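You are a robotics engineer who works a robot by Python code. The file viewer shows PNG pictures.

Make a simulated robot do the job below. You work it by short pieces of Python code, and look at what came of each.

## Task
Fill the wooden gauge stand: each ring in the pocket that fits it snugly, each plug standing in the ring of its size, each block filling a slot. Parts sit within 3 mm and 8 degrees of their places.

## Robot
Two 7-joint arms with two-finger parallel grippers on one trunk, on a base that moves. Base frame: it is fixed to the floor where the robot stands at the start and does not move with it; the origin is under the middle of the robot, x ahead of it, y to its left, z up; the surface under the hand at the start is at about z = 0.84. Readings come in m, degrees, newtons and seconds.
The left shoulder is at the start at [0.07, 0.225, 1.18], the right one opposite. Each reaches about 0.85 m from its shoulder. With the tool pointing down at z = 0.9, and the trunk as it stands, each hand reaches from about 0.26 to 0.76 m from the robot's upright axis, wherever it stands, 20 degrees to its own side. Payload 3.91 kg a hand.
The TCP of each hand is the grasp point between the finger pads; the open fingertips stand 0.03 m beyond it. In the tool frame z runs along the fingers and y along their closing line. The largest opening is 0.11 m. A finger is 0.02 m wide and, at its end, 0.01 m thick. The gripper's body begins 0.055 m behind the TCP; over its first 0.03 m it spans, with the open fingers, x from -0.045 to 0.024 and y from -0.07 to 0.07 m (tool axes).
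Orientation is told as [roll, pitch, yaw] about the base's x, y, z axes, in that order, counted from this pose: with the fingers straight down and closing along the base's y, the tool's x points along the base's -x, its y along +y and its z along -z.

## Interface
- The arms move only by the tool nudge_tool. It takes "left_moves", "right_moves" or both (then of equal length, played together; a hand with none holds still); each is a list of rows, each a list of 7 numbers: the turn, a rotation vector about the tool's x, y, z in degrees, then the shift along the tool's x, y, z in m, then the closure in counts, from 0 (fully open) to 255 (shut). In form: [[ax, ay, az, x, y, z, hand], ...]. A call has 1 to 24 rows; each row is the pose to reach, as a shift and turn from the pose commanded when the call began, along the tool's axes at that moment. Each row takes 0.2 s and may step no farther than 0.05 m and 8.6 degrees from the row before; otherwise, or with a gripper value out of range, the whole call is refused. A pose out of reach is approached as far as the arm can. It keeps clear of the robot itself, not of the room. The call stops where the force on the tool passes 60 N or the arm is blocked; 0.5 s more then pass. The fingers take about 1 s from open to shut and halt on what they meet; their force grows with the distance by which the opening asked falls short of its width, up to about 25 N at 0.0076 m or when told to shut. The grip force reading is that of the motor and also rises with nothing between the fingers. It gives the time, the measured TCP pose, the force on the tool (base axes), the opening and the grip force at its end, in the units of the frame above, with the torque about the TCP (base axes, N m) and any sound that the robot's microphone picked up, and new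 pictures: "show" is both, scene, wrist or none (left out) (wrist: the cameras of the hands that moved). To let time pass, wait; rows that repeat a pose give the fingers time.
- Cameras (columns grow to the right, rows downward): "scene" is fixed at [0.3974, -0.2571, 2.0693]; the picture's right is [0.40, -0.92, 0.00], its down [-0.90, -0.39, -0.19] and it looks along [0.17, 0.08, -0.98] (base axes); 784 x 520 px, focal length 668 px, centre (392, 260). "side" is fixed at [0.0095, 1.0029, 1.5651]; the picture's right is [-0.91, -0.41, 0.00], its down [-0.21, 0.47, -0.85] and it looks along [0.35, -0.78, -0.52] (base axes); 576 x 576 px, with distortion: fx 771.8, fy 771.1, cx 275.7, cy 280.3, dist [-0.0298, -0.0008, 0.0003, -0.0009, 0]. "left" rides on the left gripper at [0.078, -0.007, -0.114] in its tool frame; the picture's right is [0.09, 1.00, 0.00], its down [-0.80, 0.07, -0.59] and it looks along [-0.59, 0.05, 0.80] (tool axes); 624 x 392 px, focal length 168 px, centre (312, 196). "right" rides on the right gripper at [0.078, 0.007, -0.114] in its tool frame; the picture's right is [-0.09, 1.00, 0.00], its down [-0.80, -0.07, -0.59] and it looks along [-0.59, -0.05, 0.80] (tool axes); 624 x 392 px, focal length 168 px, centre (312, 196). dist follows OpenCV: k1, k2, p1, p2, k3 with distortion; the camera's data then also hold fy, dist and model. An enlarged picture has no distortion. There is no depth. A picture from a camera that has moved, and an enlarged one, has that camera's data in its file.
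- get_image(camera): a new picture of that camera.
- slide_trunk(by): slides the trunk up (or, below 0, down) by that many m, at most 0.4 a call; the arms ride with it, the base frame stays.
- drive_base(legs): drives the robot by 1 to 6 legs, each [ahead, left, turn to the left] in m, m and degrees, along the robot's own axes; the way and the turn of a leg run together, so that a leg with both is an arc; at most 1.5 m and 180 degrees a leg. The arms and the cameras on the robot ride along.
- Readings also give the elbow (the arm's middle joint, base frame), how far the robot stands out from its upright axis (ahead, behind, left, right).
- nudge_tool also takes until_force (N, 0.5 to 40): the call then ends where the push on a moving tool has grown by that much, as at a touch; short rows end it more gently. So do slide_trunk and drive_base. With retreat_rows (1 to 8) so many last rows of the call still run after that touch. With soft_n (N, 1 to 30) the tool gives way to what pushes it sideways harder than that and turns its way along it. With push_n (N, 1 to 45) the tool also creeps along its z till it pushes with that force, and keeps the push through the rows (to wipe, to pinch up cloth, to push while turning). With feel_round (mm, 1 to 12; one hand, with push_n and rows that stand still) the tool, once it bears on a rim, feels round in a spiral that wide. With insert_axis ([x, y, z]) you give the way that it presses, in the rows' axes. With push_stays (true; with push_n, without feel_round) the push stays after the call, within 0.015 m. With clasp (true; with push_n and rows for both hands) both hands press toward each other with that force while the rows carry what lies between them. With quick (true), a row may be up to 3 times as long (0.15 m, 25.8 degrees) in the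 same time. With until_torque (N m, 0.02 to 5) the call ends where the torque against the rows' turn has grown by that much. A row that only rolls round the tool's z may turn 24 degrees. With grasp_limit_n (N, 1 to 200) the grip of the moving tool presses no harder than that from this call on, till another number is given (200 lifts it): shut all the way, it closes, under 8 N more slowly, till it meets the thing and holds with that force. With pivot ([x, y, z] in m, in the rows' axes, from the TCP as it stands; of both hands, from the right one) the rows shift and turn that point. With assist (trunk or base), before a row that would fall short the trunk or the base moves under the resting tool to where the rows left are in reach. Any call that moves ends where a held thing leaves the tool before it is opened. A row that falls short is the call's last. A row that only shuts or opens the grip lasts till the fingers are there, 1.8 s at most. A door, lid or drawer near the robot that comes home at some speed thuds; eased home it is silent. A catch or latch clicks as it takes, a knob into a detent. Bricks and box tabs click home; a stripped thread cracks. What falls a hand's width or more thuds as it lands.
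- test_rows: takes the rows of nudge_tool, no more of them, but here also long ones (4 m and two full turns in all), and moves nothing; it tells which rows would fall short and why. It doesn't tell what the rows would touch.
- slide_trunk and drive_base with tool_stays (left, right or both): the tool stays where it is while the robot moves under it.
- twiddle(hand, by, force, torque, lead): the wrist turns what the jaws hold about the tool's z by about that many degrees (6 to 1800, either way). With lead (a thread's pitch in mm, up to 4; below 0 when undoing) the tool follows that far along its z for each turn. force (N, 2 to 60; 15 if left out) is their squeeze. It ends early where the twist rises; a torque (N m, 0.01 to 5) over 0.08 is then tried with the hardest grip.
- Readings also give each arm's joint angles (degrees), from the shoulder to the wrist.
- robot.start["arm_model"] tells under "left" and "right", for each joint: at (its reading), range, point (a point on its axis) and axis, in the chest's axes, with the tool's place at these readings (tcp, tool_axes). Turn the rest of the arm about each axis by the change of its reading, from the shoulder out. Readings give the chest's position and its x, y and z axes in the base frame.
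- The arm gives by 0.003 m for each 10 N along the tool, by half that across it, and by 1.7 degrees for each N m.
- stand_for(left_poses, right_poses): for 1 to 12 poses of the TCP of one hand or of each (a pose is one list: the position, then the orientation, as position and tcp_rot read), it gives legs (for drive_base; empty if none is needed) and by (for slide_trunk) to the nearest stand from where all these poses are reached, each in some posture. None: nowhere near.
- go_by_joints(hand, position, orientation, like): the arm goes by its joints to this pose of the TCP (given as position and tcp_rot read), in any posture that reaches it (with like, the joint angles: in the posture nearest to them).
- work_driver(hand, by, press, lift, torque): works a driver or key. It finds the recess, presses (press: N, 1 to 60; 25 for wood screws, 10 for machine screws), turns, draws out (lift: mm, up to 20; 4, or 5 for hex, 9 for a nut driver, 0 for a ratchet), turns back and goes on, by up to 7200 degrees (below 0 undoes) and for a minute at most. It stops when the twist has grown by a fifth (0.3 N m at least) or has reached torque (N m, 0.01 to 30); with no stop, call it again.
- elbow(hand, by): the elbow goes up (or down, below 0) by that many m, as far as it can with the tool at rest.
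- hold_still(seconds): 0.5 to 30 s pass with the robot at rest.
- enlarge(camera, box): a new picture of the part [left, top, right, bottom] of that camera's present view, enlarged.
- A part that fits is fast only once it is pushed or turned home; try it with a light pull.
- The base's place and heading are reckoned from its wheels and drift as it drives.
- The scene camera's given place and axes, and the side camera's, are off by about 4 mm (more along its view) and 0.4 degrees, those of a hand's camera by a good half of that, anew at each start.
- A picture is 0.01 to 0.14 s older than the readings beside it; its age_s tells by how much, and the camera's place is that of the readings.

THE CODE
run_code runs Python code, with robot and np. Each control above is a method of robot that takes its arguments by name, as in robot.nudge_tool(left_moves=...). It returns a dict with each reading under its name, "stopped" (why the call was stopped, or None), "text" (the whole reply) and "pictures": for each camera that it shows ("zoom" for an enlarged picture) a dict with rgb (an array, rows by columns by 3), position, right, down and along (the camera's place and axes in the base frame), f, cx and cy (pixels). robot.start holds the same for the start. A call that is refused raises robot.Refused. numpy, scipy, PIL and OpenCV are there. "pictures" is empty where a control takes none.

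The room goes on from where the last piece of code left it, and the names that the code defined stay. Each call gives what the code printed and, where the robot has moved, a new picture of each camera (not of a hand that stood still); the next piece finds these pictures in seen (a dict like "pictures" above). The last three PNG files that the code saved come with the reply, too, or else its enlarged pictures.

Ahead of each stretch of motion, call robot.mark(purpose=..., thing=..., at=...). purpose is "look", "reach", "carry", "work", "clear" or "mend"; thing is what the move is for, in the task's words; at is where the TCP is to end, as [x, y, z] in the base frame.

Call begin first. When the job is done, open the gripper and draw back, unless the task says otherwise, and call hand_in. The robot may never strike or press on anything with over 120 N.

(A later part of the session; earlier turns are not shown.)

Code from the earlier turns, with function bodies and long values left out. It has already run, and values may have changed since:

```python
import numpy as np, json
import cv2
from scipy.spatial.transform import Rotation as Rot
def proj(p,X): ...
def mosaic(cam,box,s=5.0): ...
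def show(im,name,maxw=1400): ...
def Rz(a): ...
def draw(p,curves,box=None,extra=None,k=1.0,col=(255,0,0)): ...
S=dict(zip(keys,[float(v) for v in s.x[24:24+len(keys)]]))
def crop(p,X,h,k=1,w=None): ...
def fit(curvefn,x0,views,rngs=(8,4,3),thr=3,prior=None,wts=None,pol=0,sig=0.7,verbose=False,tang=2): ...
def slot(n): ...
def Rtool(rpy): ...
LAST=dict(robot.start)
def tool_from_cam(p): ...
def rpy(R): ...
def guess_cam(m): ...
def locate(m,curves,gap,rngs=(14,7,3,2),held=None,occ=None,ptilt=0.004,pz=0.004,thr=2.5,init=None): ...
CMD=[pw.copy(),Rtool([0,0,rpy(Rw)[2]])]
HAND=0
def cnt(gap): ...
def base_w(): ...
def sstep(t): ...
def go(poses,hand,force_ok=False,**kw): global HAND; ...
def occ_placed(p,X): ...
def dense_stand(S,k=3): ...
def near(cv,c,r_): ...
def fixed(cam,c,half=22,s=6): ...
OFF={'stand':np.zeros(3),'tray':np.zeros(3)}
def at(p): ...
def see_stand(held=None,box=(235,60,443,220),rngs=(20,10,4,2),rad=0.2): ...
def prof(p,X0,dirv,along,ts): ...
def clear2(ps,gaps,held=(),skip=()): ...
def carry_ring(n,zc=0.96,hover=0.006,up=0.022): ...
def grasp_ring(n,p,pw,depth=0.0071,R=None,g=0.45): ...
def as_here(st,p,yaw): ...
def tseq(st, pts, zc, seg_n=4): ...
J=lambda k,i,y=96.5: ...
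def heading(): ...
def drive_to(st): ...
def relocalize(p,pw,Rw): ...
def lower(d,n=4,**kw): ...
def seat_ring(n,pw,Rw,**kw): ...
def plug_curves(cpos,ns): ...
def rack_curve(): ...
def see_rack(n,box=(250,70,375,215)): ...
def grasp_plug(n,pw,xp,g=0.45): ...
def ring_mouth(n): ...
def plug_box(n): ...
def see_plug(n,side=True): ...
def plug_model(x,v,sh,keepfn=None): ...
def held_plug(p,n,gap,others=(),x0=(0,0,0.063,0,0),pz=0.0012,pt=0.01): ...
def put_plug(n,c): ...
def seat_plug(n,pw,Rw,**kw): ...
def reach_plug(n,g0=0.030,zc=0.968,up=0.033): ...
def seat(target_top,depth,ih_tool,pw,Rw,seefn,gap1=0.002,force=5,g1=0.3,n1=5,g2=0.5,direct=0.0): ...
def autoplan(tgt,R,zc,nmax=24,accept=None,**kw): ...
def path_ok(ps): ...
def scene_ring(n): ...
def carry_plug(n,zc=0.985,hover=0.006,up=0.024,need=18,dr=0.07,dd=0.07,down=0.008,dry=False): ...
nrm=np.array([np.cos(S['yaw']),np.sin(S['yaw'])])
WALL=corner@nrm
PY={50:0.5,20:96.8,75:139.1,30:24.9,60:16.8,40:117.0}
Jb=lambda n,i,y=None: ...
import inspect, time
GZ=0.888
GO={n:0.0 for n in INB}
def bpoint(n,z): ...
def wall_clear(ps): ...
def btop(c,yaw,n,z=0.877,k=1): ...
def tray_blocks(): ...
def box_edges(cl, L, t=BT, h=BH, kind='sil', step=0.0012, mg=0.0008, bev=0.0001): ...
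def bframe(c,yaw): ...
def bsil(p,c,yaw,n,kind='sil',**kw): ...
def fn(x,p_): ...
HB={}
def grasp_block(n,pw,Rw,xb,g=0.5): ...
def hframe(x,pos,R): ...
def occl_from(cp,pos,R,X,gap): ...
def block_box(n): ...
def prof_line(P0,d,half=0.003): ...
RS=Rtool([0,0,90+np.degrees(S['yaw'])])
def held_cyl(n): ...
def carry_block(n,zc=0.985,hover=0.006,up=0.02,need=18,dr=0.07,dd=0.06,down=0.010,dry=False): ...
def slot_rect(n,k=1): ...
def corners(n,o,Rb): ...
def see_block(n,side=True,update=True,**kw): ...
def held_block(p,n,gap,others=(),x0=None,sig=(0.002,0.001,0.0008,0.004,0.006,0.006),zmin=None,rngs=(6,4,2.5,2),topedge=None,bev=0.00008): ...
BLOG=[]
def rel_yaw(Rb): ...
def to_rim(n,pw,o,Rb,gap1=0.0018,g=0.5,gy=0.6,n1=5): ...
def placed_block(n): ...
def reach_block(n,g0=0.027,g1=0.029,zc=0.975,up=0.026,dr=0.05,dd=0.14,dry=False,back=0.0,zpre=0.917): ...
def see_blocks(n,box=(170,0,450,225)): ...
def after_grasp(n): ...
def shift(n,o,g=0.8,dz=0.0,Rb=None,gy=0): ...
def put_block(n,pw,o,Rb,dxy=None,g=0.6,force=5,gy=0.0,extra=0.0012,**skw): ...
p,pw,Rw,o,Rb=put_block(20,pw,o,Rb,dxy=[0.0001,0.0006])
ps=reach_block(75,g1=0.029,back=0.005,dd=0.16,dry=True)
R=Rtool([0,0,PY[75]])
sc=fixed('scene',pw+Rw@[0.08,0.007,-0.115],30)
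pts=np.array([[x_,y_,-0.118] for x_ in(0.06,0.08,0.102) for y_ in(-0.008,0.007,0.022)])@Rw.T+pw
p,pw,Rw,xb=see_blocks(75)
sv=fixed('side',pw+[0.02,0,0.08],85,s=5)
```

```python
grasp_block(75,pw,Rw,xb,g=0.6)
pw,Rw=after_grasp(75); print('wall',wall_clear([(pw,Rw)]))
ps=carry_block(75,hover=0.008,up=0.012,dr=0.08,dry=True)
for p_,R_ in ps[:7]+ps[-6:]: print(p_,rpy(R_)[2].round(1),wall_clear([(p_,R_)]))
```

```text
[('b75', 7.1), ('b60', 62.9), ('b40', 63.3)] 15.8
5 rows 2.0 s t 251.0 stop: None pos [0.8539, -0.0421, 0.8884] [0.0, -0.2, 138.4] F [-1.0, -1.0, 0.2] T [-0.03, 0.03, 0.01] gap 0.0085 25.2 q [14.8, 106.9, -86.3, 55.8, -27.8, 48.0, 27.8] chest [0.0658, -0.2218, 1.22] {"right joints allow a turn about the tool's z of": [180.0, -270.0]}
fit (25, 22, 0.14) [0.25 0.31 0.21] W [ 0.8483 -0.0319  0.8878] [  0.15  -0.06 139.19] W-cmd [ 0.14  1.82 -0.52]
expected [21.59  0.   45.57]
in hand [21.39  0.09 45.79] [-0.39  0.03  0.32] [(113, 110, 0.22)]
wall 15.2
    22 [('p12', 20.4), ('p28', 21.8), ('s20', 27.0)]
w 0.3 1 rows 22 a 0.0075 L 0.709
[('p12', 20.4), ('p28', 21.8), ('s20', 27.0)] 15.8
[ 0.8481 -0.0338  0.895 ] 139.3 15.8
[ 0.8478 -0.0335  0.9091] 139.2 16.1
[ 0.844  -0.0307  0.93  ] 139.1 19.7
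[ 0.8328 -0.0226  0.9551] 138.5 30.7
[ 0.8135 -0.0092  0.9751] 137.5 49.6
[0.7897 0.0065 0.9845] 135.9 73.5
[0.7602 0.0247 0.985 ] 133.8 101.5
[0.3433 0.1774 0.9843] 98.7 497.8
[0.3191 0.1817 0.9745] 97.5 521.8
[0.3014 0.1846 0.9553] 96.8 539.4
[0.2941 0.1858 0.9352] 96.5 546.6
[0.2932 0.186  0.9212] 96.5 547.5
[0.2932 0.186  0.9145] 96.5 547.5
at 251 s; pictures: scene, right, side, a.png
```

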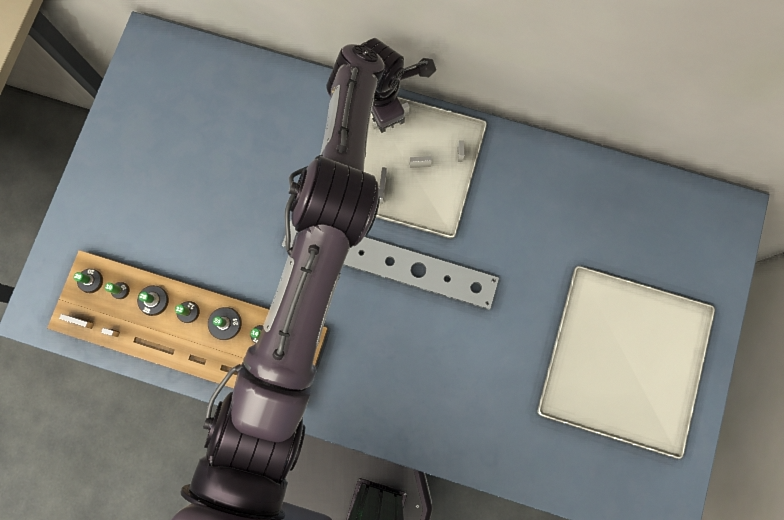

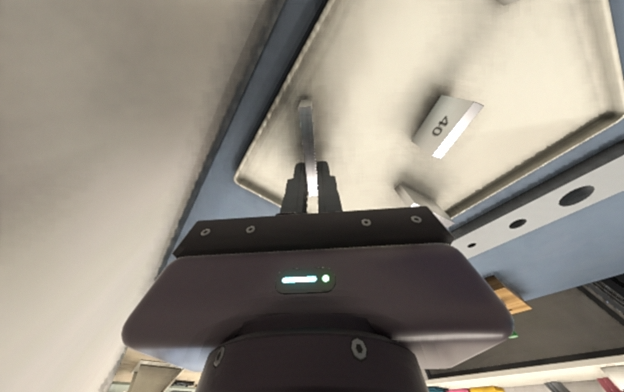

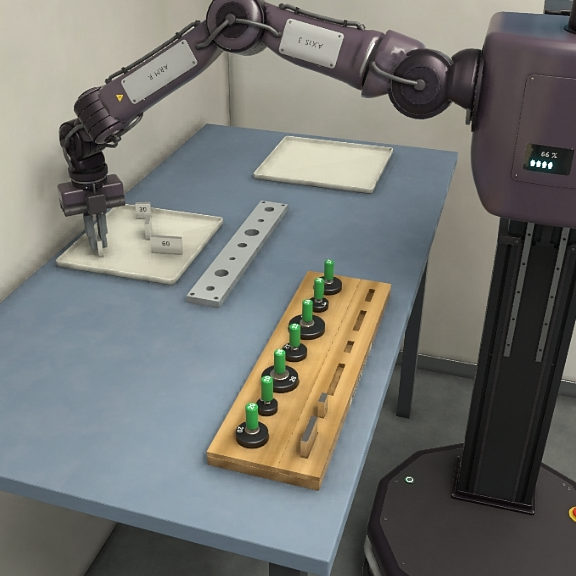

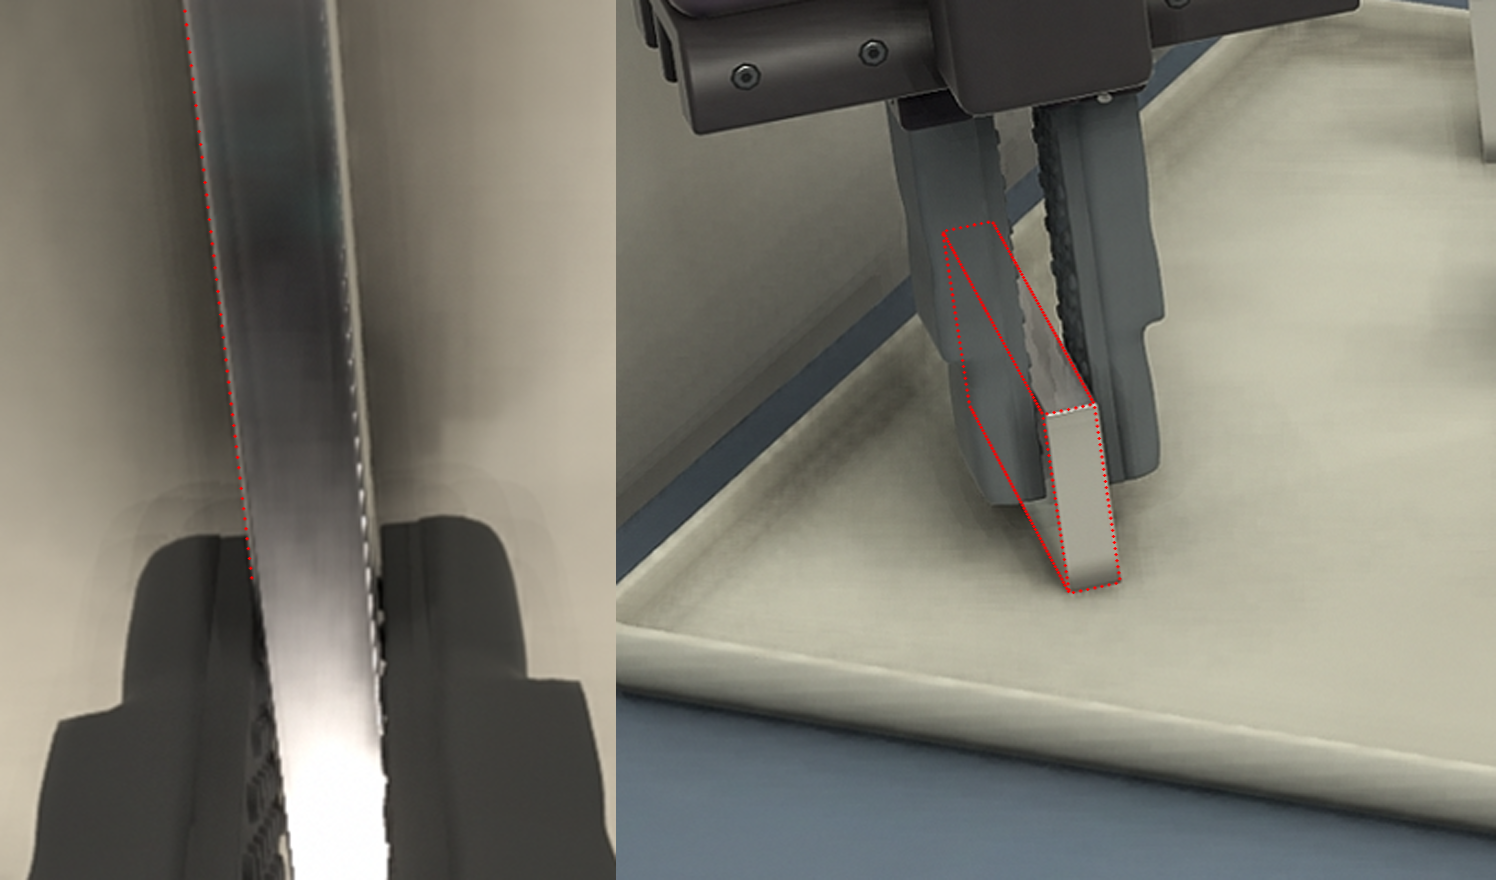

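```python
HB[75]=np.array([0.0214,0.0001,0.0458,0,0,0]); DY=0.1
r=carry_block(75,zc=0.99,hover=0.008,up=0.012,dr=0.08)
def see_block(n,side=True,update=True,**kw):
    p,pw,Rw=see_stand(block_box(n),box=(215,0,443,220)); gap=LAST['right_finger_gap']
    oth=(fixed('side',pw+Rw@HB[n][:3]+[0,0,0.016],46),) if side else ()
    x,info,o,Rb=held_block(p,n,gap,oth,zmin=S['z']+0.0003,**kw)
    if update: HB[n]=x
    d=(o-slot(n))@Rz(S['yaw']); rel=np.degrees(Rot.from_matrix(Rz(S['yaw']-np.pi/2).T@Rb).as_rotvec())
    print('in hand',(x[:3]*1000).round(2),np.degrees(x[3:]).round(2),info,(fit.sd[:3]*1000).round(2),np.degrees(fit.sd[3:]).round(2)); print('off across/along/up',(d*1000).round(2),'roll/pitch/yaw',rel.round(2))
    hh=int(max(200,n*4.6)); q=crop(p,o+[0,0,0.014],hh,440/hh,int(hh*0.7)); ims=[cv2.resize(draw(q,[held_block.curves[0]],[0,0,616,880],extra=proj(q,slot_rect(n)[0])),(616,880))]
    if side: ims.append(cv2.resize(draw(oth[0],[held_block.curves[1]],[26,26,526,526],k=1.76,extra=proj(oth[0],slot_rect(n)[0])),(880,880)))
    show(np.hstack(ims),'a',1500); see_block.v=(p,oth)
    return p,pw,Rw,o,Rb
p,pw,Rw,o,Rb=see_block(75,sig=(0.002,0.001,0.001,0.004,0.02,0.006),rngs=(10,6,4,2.5,2)); print((corners(75,o,Rb)*1000).round(2))
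```

```text
w 0.3 1 rows 23 a 0.0075 L 0.717
[('p12', 24.1), ('p28', 25.9), ('s20', 27.0)] 15.8
23 rows 5.1 s t 256.1 stop: None pos [0.3024, 0.1851, 0.9185] [0.1, -0.4, 95.6] F [0.0, 0.2, -1.9] T [0.01, 0.03, 0.03] gap 0.0085 25.1 q [-42.1, 130.2, 21.6, 125.8, -51.2, 7.9, 151.7] chest [0.0636, -0.2202, 1.222] {"right joints allow a turn about the tool's z of": [20.0, -330.0]}
fit (130, 129, 0.15) [0.29 0.21 0.09] W [0.2916 0.1867 0.9166] [-0.06 -0.38 96.49] W-cmd [-1.68  0.86  2.05] W-reading [-1.23  0.91  0.32]
in hand [21.55  0.21 44.77] [-0.2   0.64 -0.14] [(166, 153, 0.41), (102, 86, 0.37)] [0.03 0.01 0.08] [0.03 0.09 0.02]
off across/along/up [-0.52  1.19  9.94] roll/pitch/yaw [-0.15 -0.26  0.14]
[[  4.07 -36.3   10.1 ]
 [ -4.93 -36.32  10.12]
 [  3.88  38.7    9.76]
 [ -5.12  38.68   9.78]]
at 256 s; pictures: scene, right, side, a.png
```

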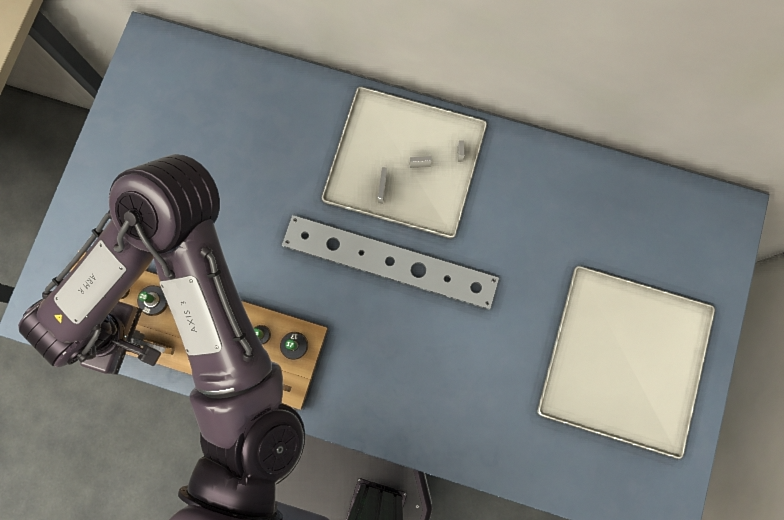

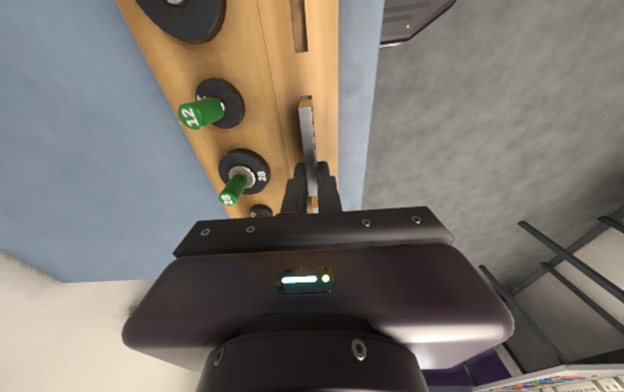

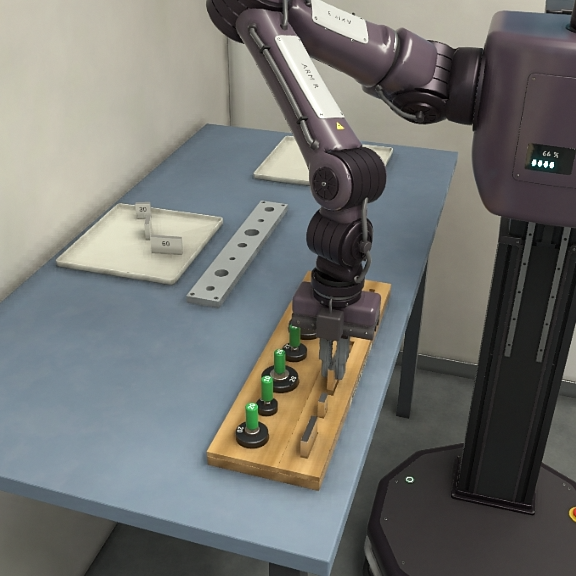

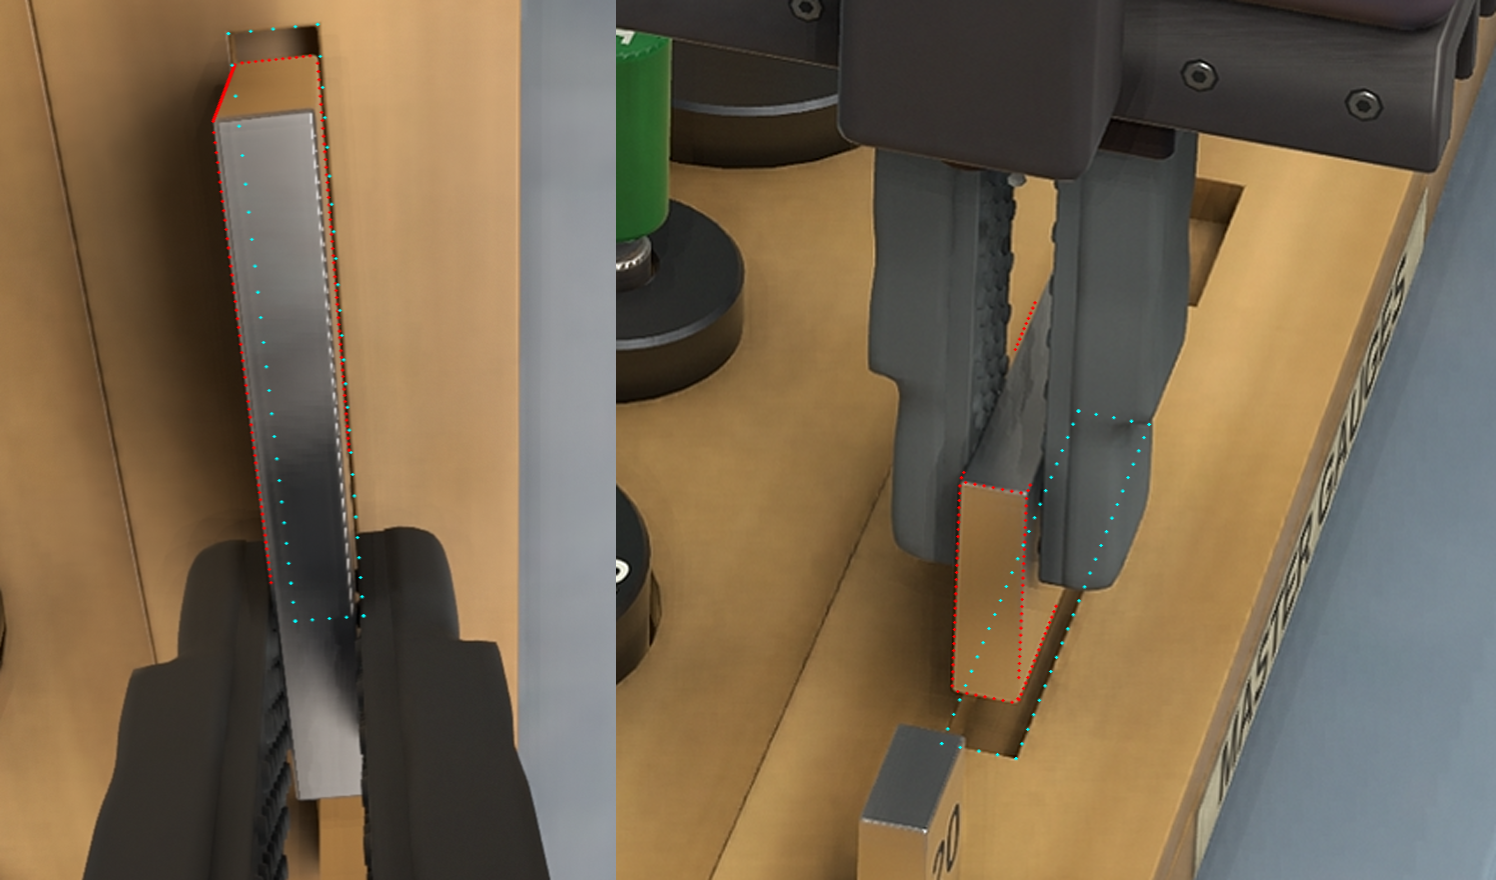

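```python
r=to_rim(75,pw,o,Rb,gap1=0.0018,g=0.7,gy=0.5,n1=6)
p,pw,Rw,o,Rb=see_block(75,sig=(0.001,0.001,0.001,0.004,0.008,0.006)); print((corners(75,o,Rb)*1000).round(2))
```

```text
step [ 0.48 -0.83 -7.64]
6 rows 1.6 s t 257.7 stop: None pos [0.302, 0.1827, 0.9083] [-0.1, -0.3, 95.6] F [0.3, -0.2, -1.8] T [0.02, -0.03, -0.01] gap 0.0085 24.8 q [-43.6, 130.2, 21.3, 125.5, -50.3, 6.7, 151.6] chest [0.0637, -0.2203, 1.222] {"right joints allow a turn about the tool's z of": [20.0, -330.0]}
fit (115, 112, 0.18) [0.32 0.31 0.12] W [0.2926 0.1851 0.9077] [ 0.01 -0.25 96.53] W-cmd [-1.14  0.08  0.76] W-reading [-2.47  0.54 -0.18]
in hand [21.47  0.06 44.78] [-0.23  0.29  0.21] [(166, 164, 0.15), (90, 84, 0.33)] [0.03 0.01 0.08] [0.03 0.09 0.02]
off across/along/up [ 0.43 -0.54  1.04] roll/pitch/yaw [-0.24 -0.03 -0.15]
[[  4.83 -38.05   1.04]
 [ -4.17 -38.03   1.08]
 [  5.03  36.95   1.  ]
 [ -3.97  36.97   1.04]]
at 258 s; pictures: scene, right, side, a.png
```

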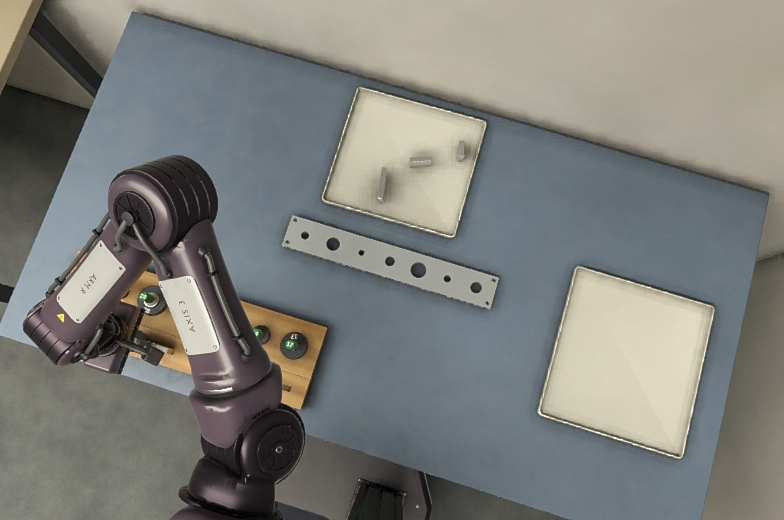

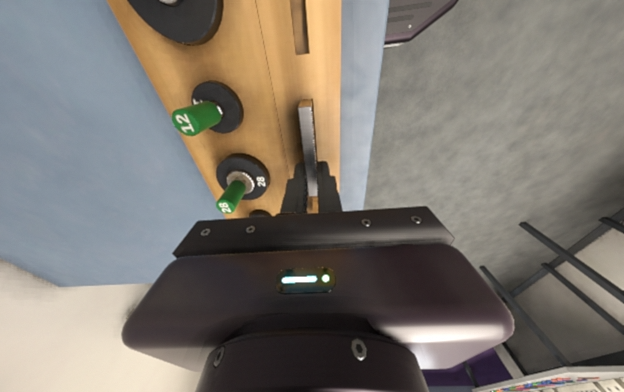

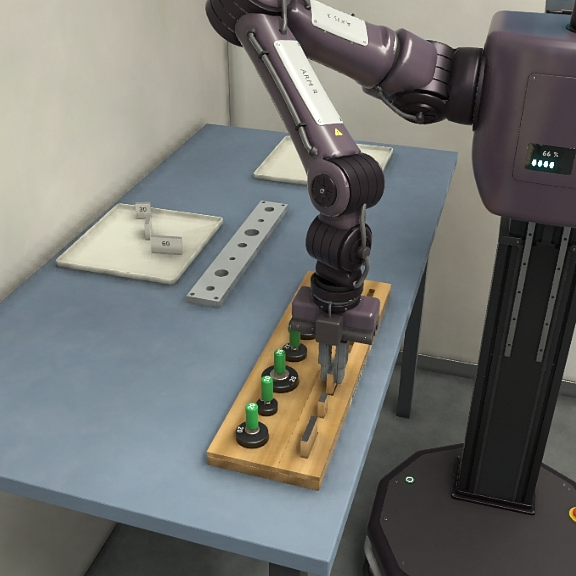

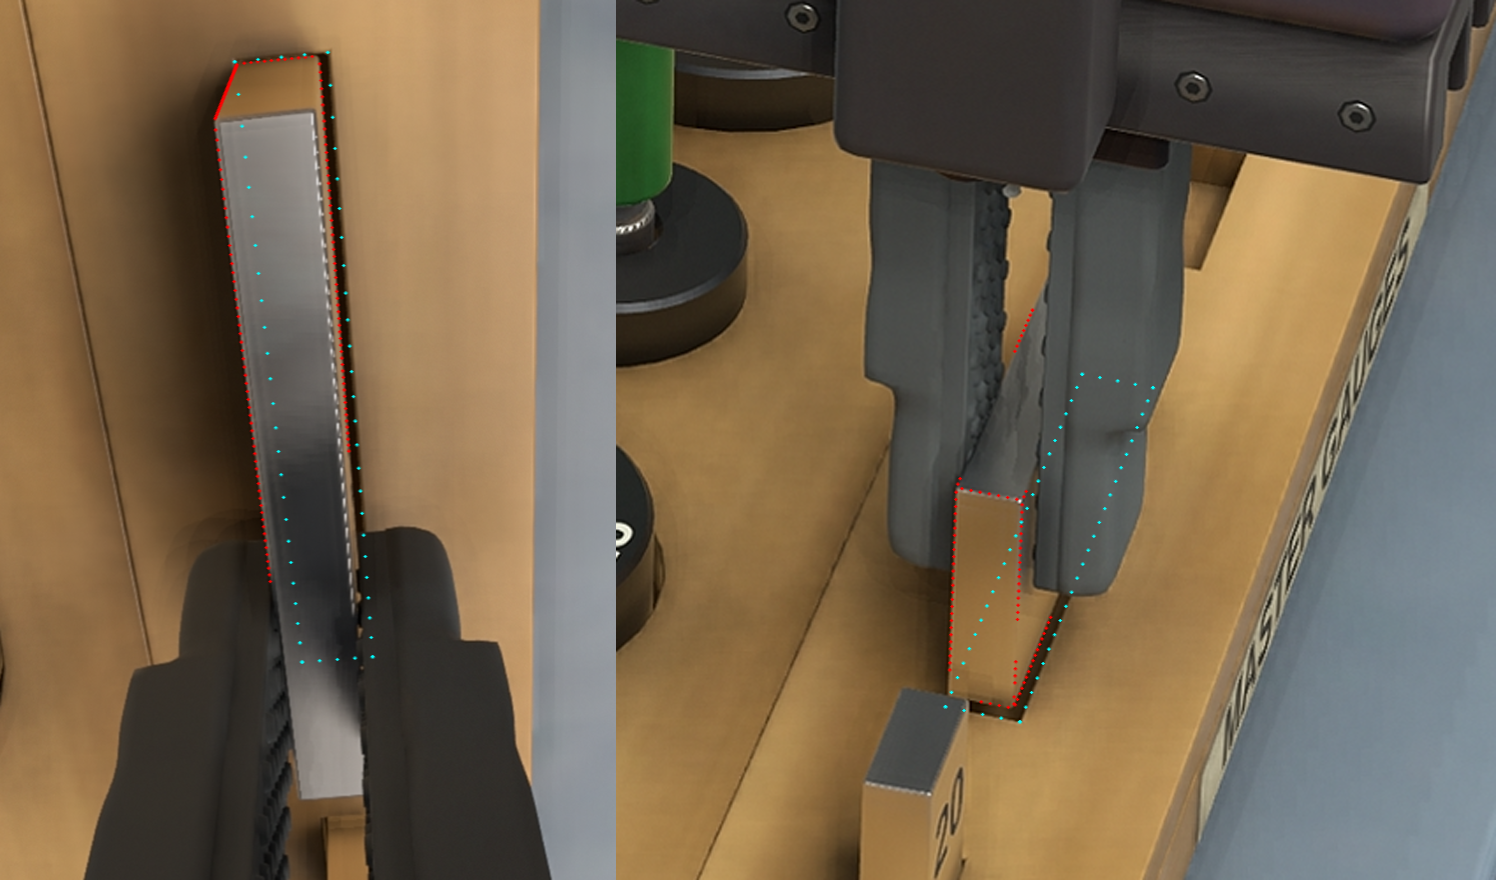

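```python
p,pw,Rw,o,Rb=put_block(75,pw,o,Rb,g=0.6)
```

```text
step [-0.29  0.29 -9.04]
5 rows 1.6 s t 259.3 stop: stopped in row 5 (right hand): the force on the tool changed by as much as was asked; the commanded pose now lies on the row's line, as far along as the tool got pos [0.3003, 0.1831, 0.9014] [-0.1, -0.3, 95.6] F [0.5, -0.4, -1.0] T [0.0, 0.0, 0.03] gap 0.0085 24.7 q [-45.4, 130.7, 21.5, 124.8, -49.3, 5.8, 151.6] chest [0.0636, -0.2203, 1.222] {"right joints allow a turn about the tool's z of": [20.0, -330.0], 'stopped in row 5 (right hand)': "the force on the tool changed by as much as was asked; the commanded pose now lies on the row's line, as far along as the tool got"}
fit (107, 103, 0.25) [0.3  0.3  0.11] W [0.2918 0.1857 0.8993] [ 0.   -0.21 96.52] W-cmd [-1.65  0.33  2.58] W-reading [-1.43  1.16 -0.85]
in hand [21.33  0.09 44.86] [-0.24  0.21  0.03] [(90, 90, 0.06), (62, 61, 0.18)] [0.09 0.05 0.09] [0.09 0.12 0.04]
off across/along/up [-0.33  0.2  -7.44] roll/pitch/yaw [-0.25  0.01  0.01]
at 259 s; pictures: scene, right, side, a.png
```

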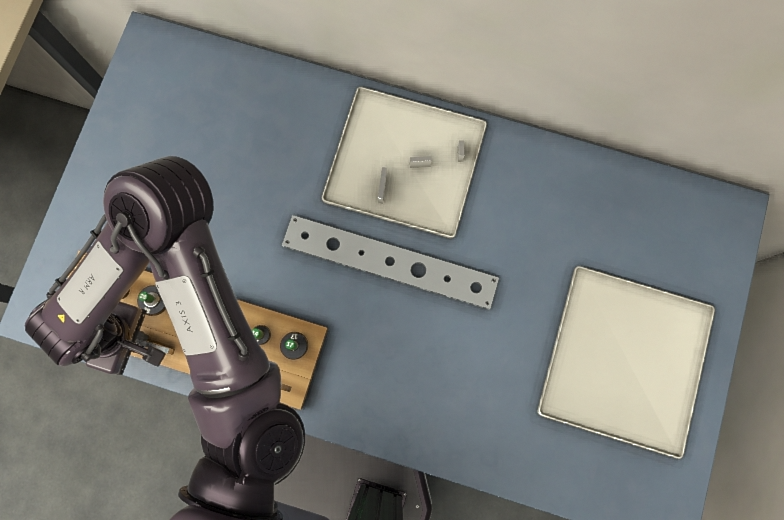

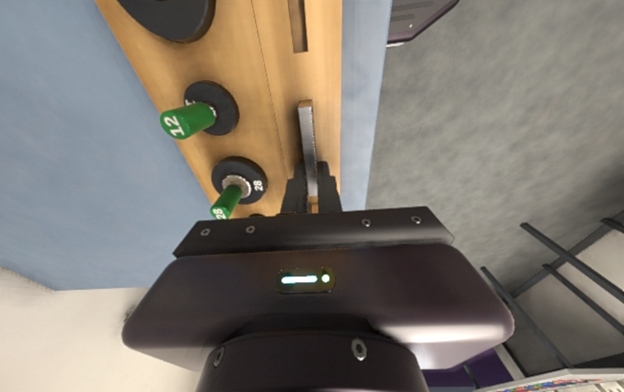

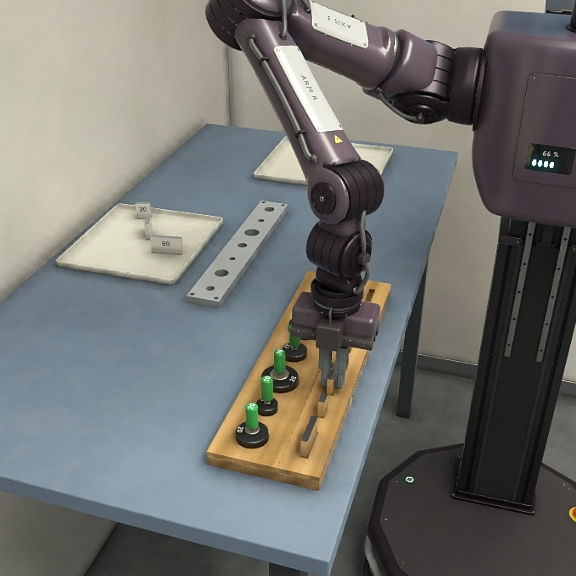

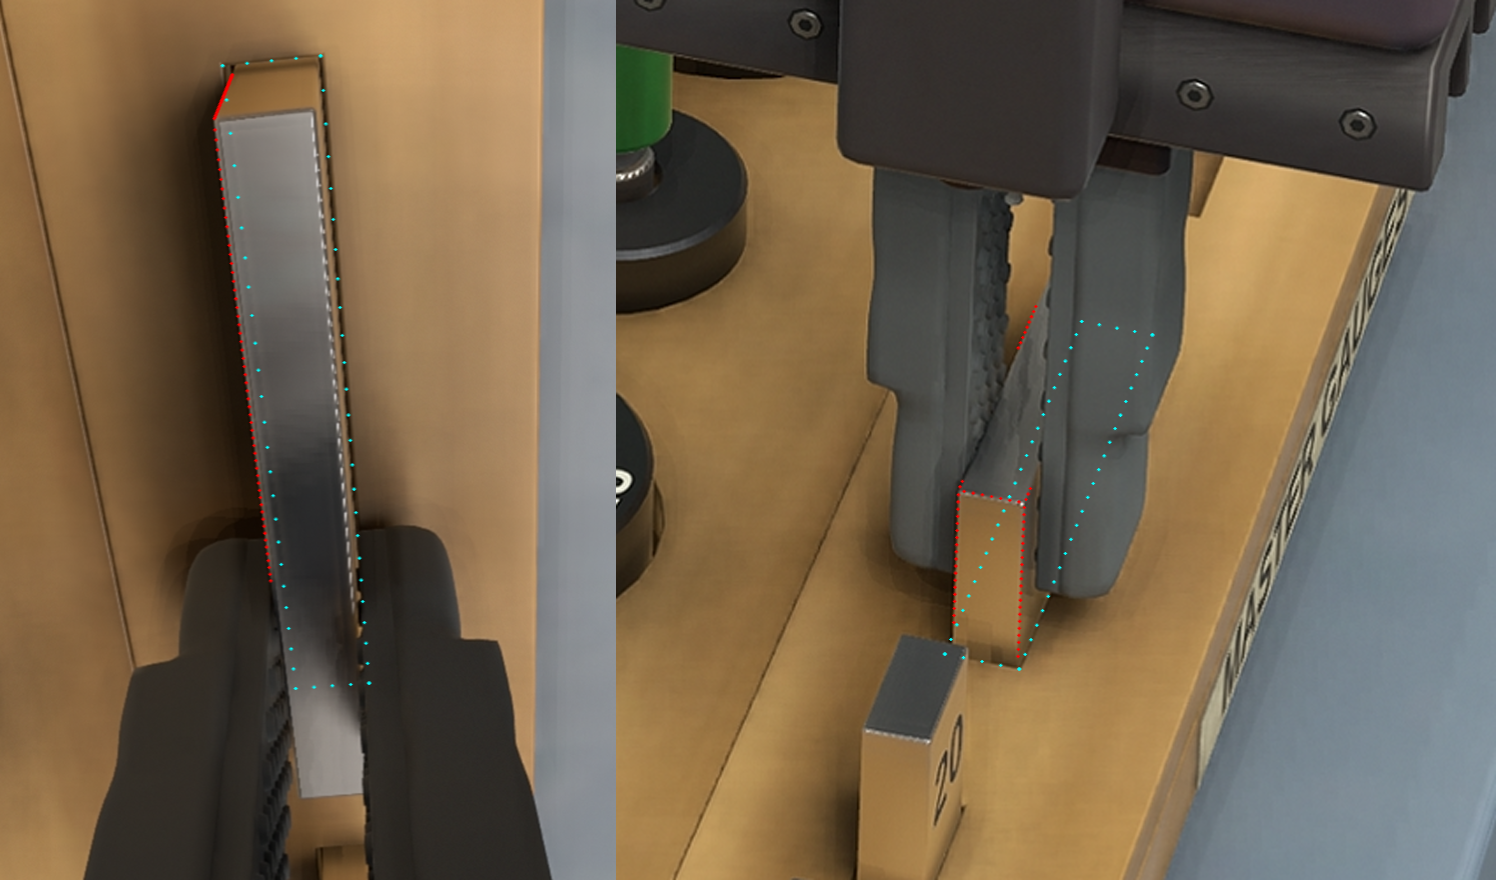

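```python
placed_block(75)
def Ja(n): return (bpoint(n,GZ),PY[n],'%da'%n)
def Jp(n): return (slot(n)+[0,0,0.038],96.5,'%db'%n)
print(base_w())
for st in [(0.07,-0.47,100),(0.07,-0.49,102.5),(0.07,-0.47,97.3),(0.08,-0.48,97.3),(0.085,-0.48,100),(0.07,-0.50,97.3),(0.085,-0.50,97.3),(0.06,-0.48,97.3),(0.09,-0.47,102.5)]:
    print(st,[tseq(st,[Ja(n),Jp(n)],0.985) for n in (30,60,40)])
```

```text
(np.float64(0.06070179901638603), np.float64(-0.22335250514466692), np.float64(97.42691339265917))
(0.07, -0.47, 100) ['ok', 'ok', 'ok']
(0.07, -0.49, 102.5) ['ok', 'ok', 'ok']
(0.07, -0.47, 97.3) ['ok', 'ok', 'ok']
(0.08, -0.48, 97.3) ['ok', 'ok', 'ok']
(0.085, -0.48, 100) ['ok', 'ok', 'ok']
(0.07, -0.5, 97.3) ['ok', 'ok', 'ok']
(0.085, -0.5, 97.3) ['ok', 'ok', 'ok']
(0.06, -0.48, 97.3) ['ok', 'ok', 'ok']
(0.09, -0.47, 102.5) ['ok', 'ok', 'ok']
at 259 s; pictures: scene, side
```

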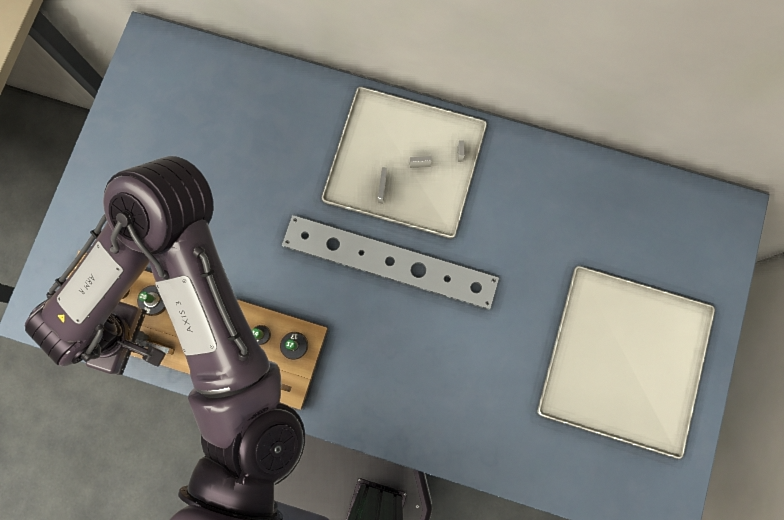

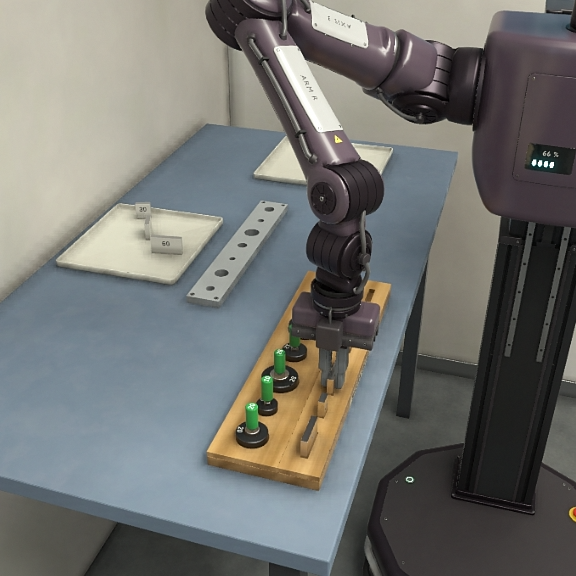

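```python
b=base_w(); ST5=(b[0]-0.275*np.cos(np.radians(b[2])),b[1]-0.275*np.sin(np.radians(b[2])),b[2]); print(ST5)
res_=[tseq(ST5,[Ja(n),Jp(n)],0.985) for n in (30,60,40)]; print(res_)
assert all(x=='ok' for x in res_)
p0=CMD[0].copy(); h0=cnt(0.028); top=np.r_[p0[:2],0.975]
ps=[(p0.copy(),CMD[1])]+[(p0+(top-p0)*sstep(i/6),CMD[1]) for i in range(1,7)]
print(clear2(ps,[0.028]*7))
robot.mark(purpose='clear',thing='block 75',at=at(top))
r=go(ps,[h0]*7)
assert r['stopped'] is None and r['right_finger_gap']>0.025
robot.mark(purpose='reach',thing='block 30',at=at(bpoint(30,GZ)))
r=drive_to(ST5); time.sleep(3)
print(CMD[0],rpy(CMD[1]))
m=mosaic('right',(170,0,450,220),5); g=guess_cam(m)
cv=near(dense_stand(S),CMD[0],0.25)
p,info=locate(m,cv,LAST['right_finger_gap'],(45,30,20,10,4,2),init=g,occ=occ_placed,ptilt=0.002)
p,info=locate(m,cv,LAST['right_finger_gap'],(8,4,2),init=p,occ=occ_placed,ptilt=0.002)
pw,Rw=tool_from_cam(p); print(info,locate.sd*1000,pw,rpy(Rw),pw-CMD[0],rpy(tool_from_cam(g)[1]))
show(draw(p,[(cv[0][locate.ok],0)],[0,0,1400,1100]),'a')
```

```text
(np.float64(0.0962486832969082), np.float64(-0.49604540754212056), np.float64(97.42691339265917))
['ok', 'ok', 'ok']
[('s75', 6.2), ('r28', 21.5), ('p28', 28.5), ('s20', 37.4)]
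7 rows 2.3 s t 261.6 stop: None pos [0.3018, 0.1835, 0.9768] [0.0, -0.2, 95.6] F [0.0, 0.3, 0.2] T [0.0, 0.01, 0.01] gap 0.0285 0.1 q [-30.7, 128.3, 22.5, 128.6, -58.3, 16.1, 151.9] chest [0.0636, -0.2205, 1.222] {"right joints allow a turn about the tool's z of": [20.0, -330.0]}
leg [-0.275  0.     0.   ]
t 264.0 stop: None pos [0.335, -0.0958, 0.9779] [0.1, -0.4, 95.4] F [0.4, 0.6, 0.3] T [0.03, 0.02, 0.03] gap 0.0285 0.2 q [-30.6, 128.3, 22.5, 128.8, -58.4, 16.1, 152.0] chest [0.0951, -0.4982, 1.2231] {}
base [ 0.0927 -0.5018 97.0269]
[ 0.3271 -0.094   0.975 ] [ 0.      0.     96.0849]
(264, 264, 0.06) [0.2592 0.2225 0.1733 1.0235 0.9785 0.359 ] [ 0.329  -0.0961  0.9764] [ 0.0187 -0.3141 96.334 ] [ 0.002  -0.0021  0.0014] [ 0.0992 -0.3538 96.1708]
at 264 s; pictures: scene, right, left, side, a.png
```

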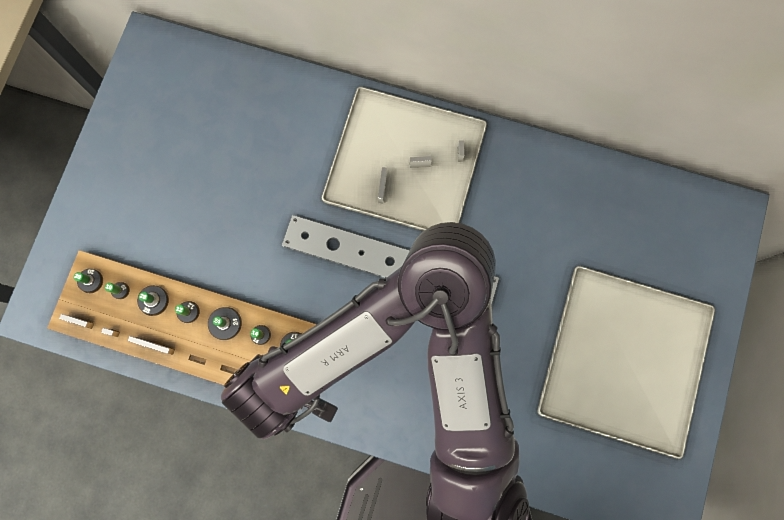

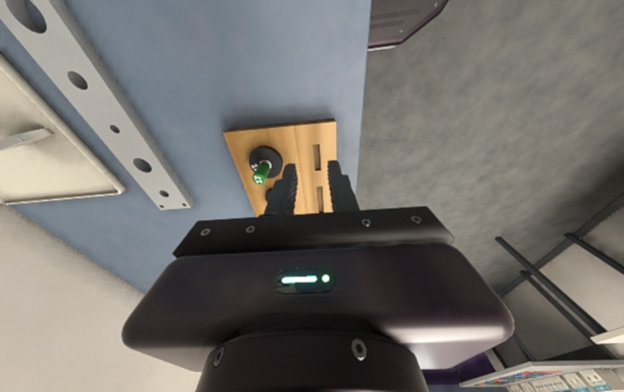

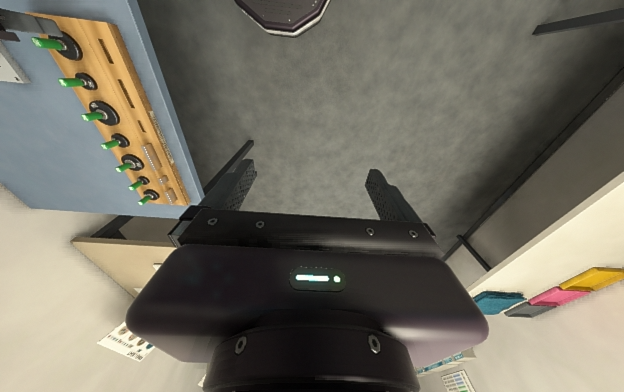

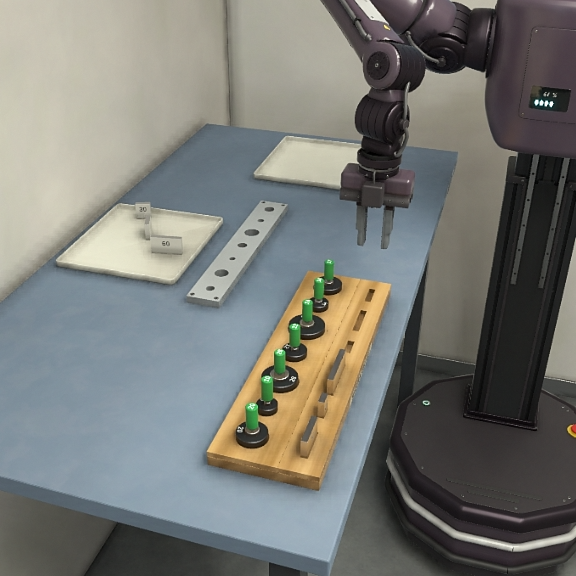

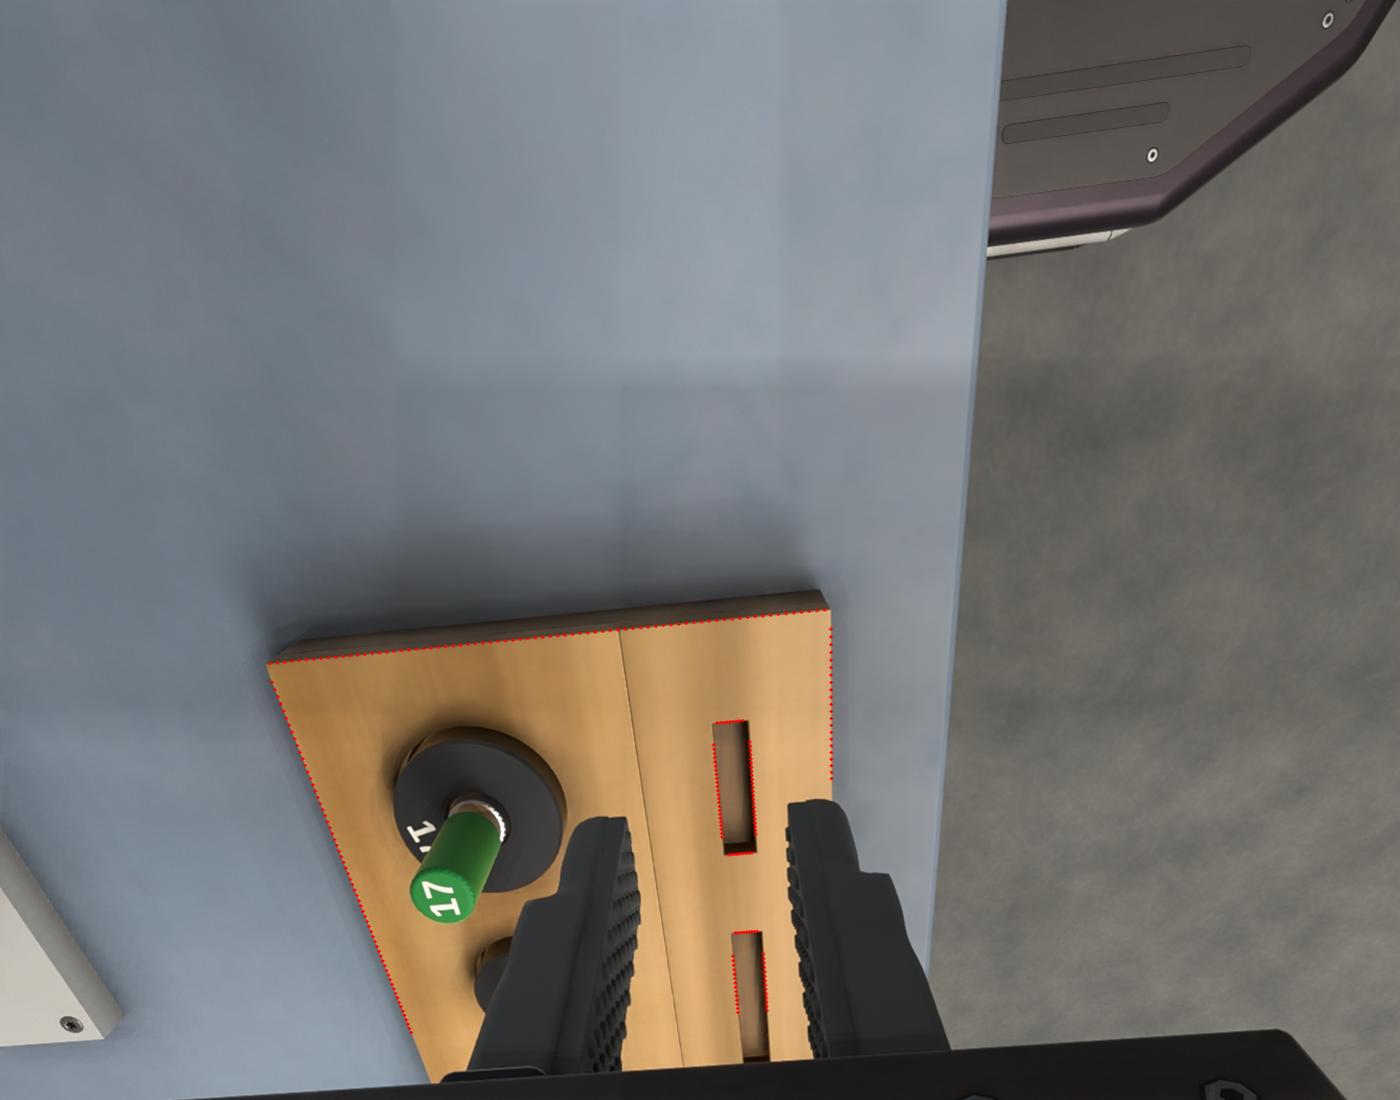

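```python
zc0=CMD[0][2]; relocalize(p,pw,Rw); CMD[0][2]=zc0; OFF['stand']=np.array([0,0,0.0015]); OFF['tray']=np.array([0.0012,0.0005,0.0003])
n=40; R=Rtool([0,0,PY[n]]); tgt=bpoint(n,0.917)-OFF['tray']
ps=autoplan(tgt,R,0.975,24,up=0,down=0.004,dr=0.05,dd=0.16); cl=clear2(ps,[0.028]*len(ps)); print(cl,wall_clear(ps)); assert cl[0][1]>6
robot.mark(purpose='reach',thing='block 40',at=at(bpoint(n,GZ)))
r=go(ps,HAND)
p,pw,Rw,xb=see_blocks(40)
```

```text
drift 0.89 [-0.0064 -0.0054 -0.0025] cmd yaw [ 0.    0.   96.25] base [ 0.0938 -0.5059 97.1896]
w 0.0 1 rows 15 a 0.01 L 0.496
[('b40', 9.7), ('p17', 31.0), ('b60', 41.7), ('b30', 59.3)] 75.5
15 rows 4.3 s t 268.3 stop: None pos [0.8077, -0.1392, 0.9175] [0.0, -0.2, 116.3] F [0.4, -0.4, -1.0] T [0.01, 0.01, 0.05] gap 0.0285 0.1 q [-22.1, 109.4, -29.1, 60.1, -48.8, 40.0, 54.3] chest [0.0957, -0.4973, 1.2195] {"right joints allow a turn about the tool's z of": [140.0, -300.0]}
fit (149, 129, 0.4) [0.12 0.17 0.13] W [ 0.8027 -0.1324  0.9166] [ -0.16   0.19 117.15] W-cmd [ 2.01  2.83 -0.08] W-reading [-1.02 -0.67 -0.18]
block [ 0.8018 -0.1345] vs model [-0.11  0.21] -0.24 [(125, 116, 0.26)]
at 268 s; pictures: scene, right, side, a.png
```

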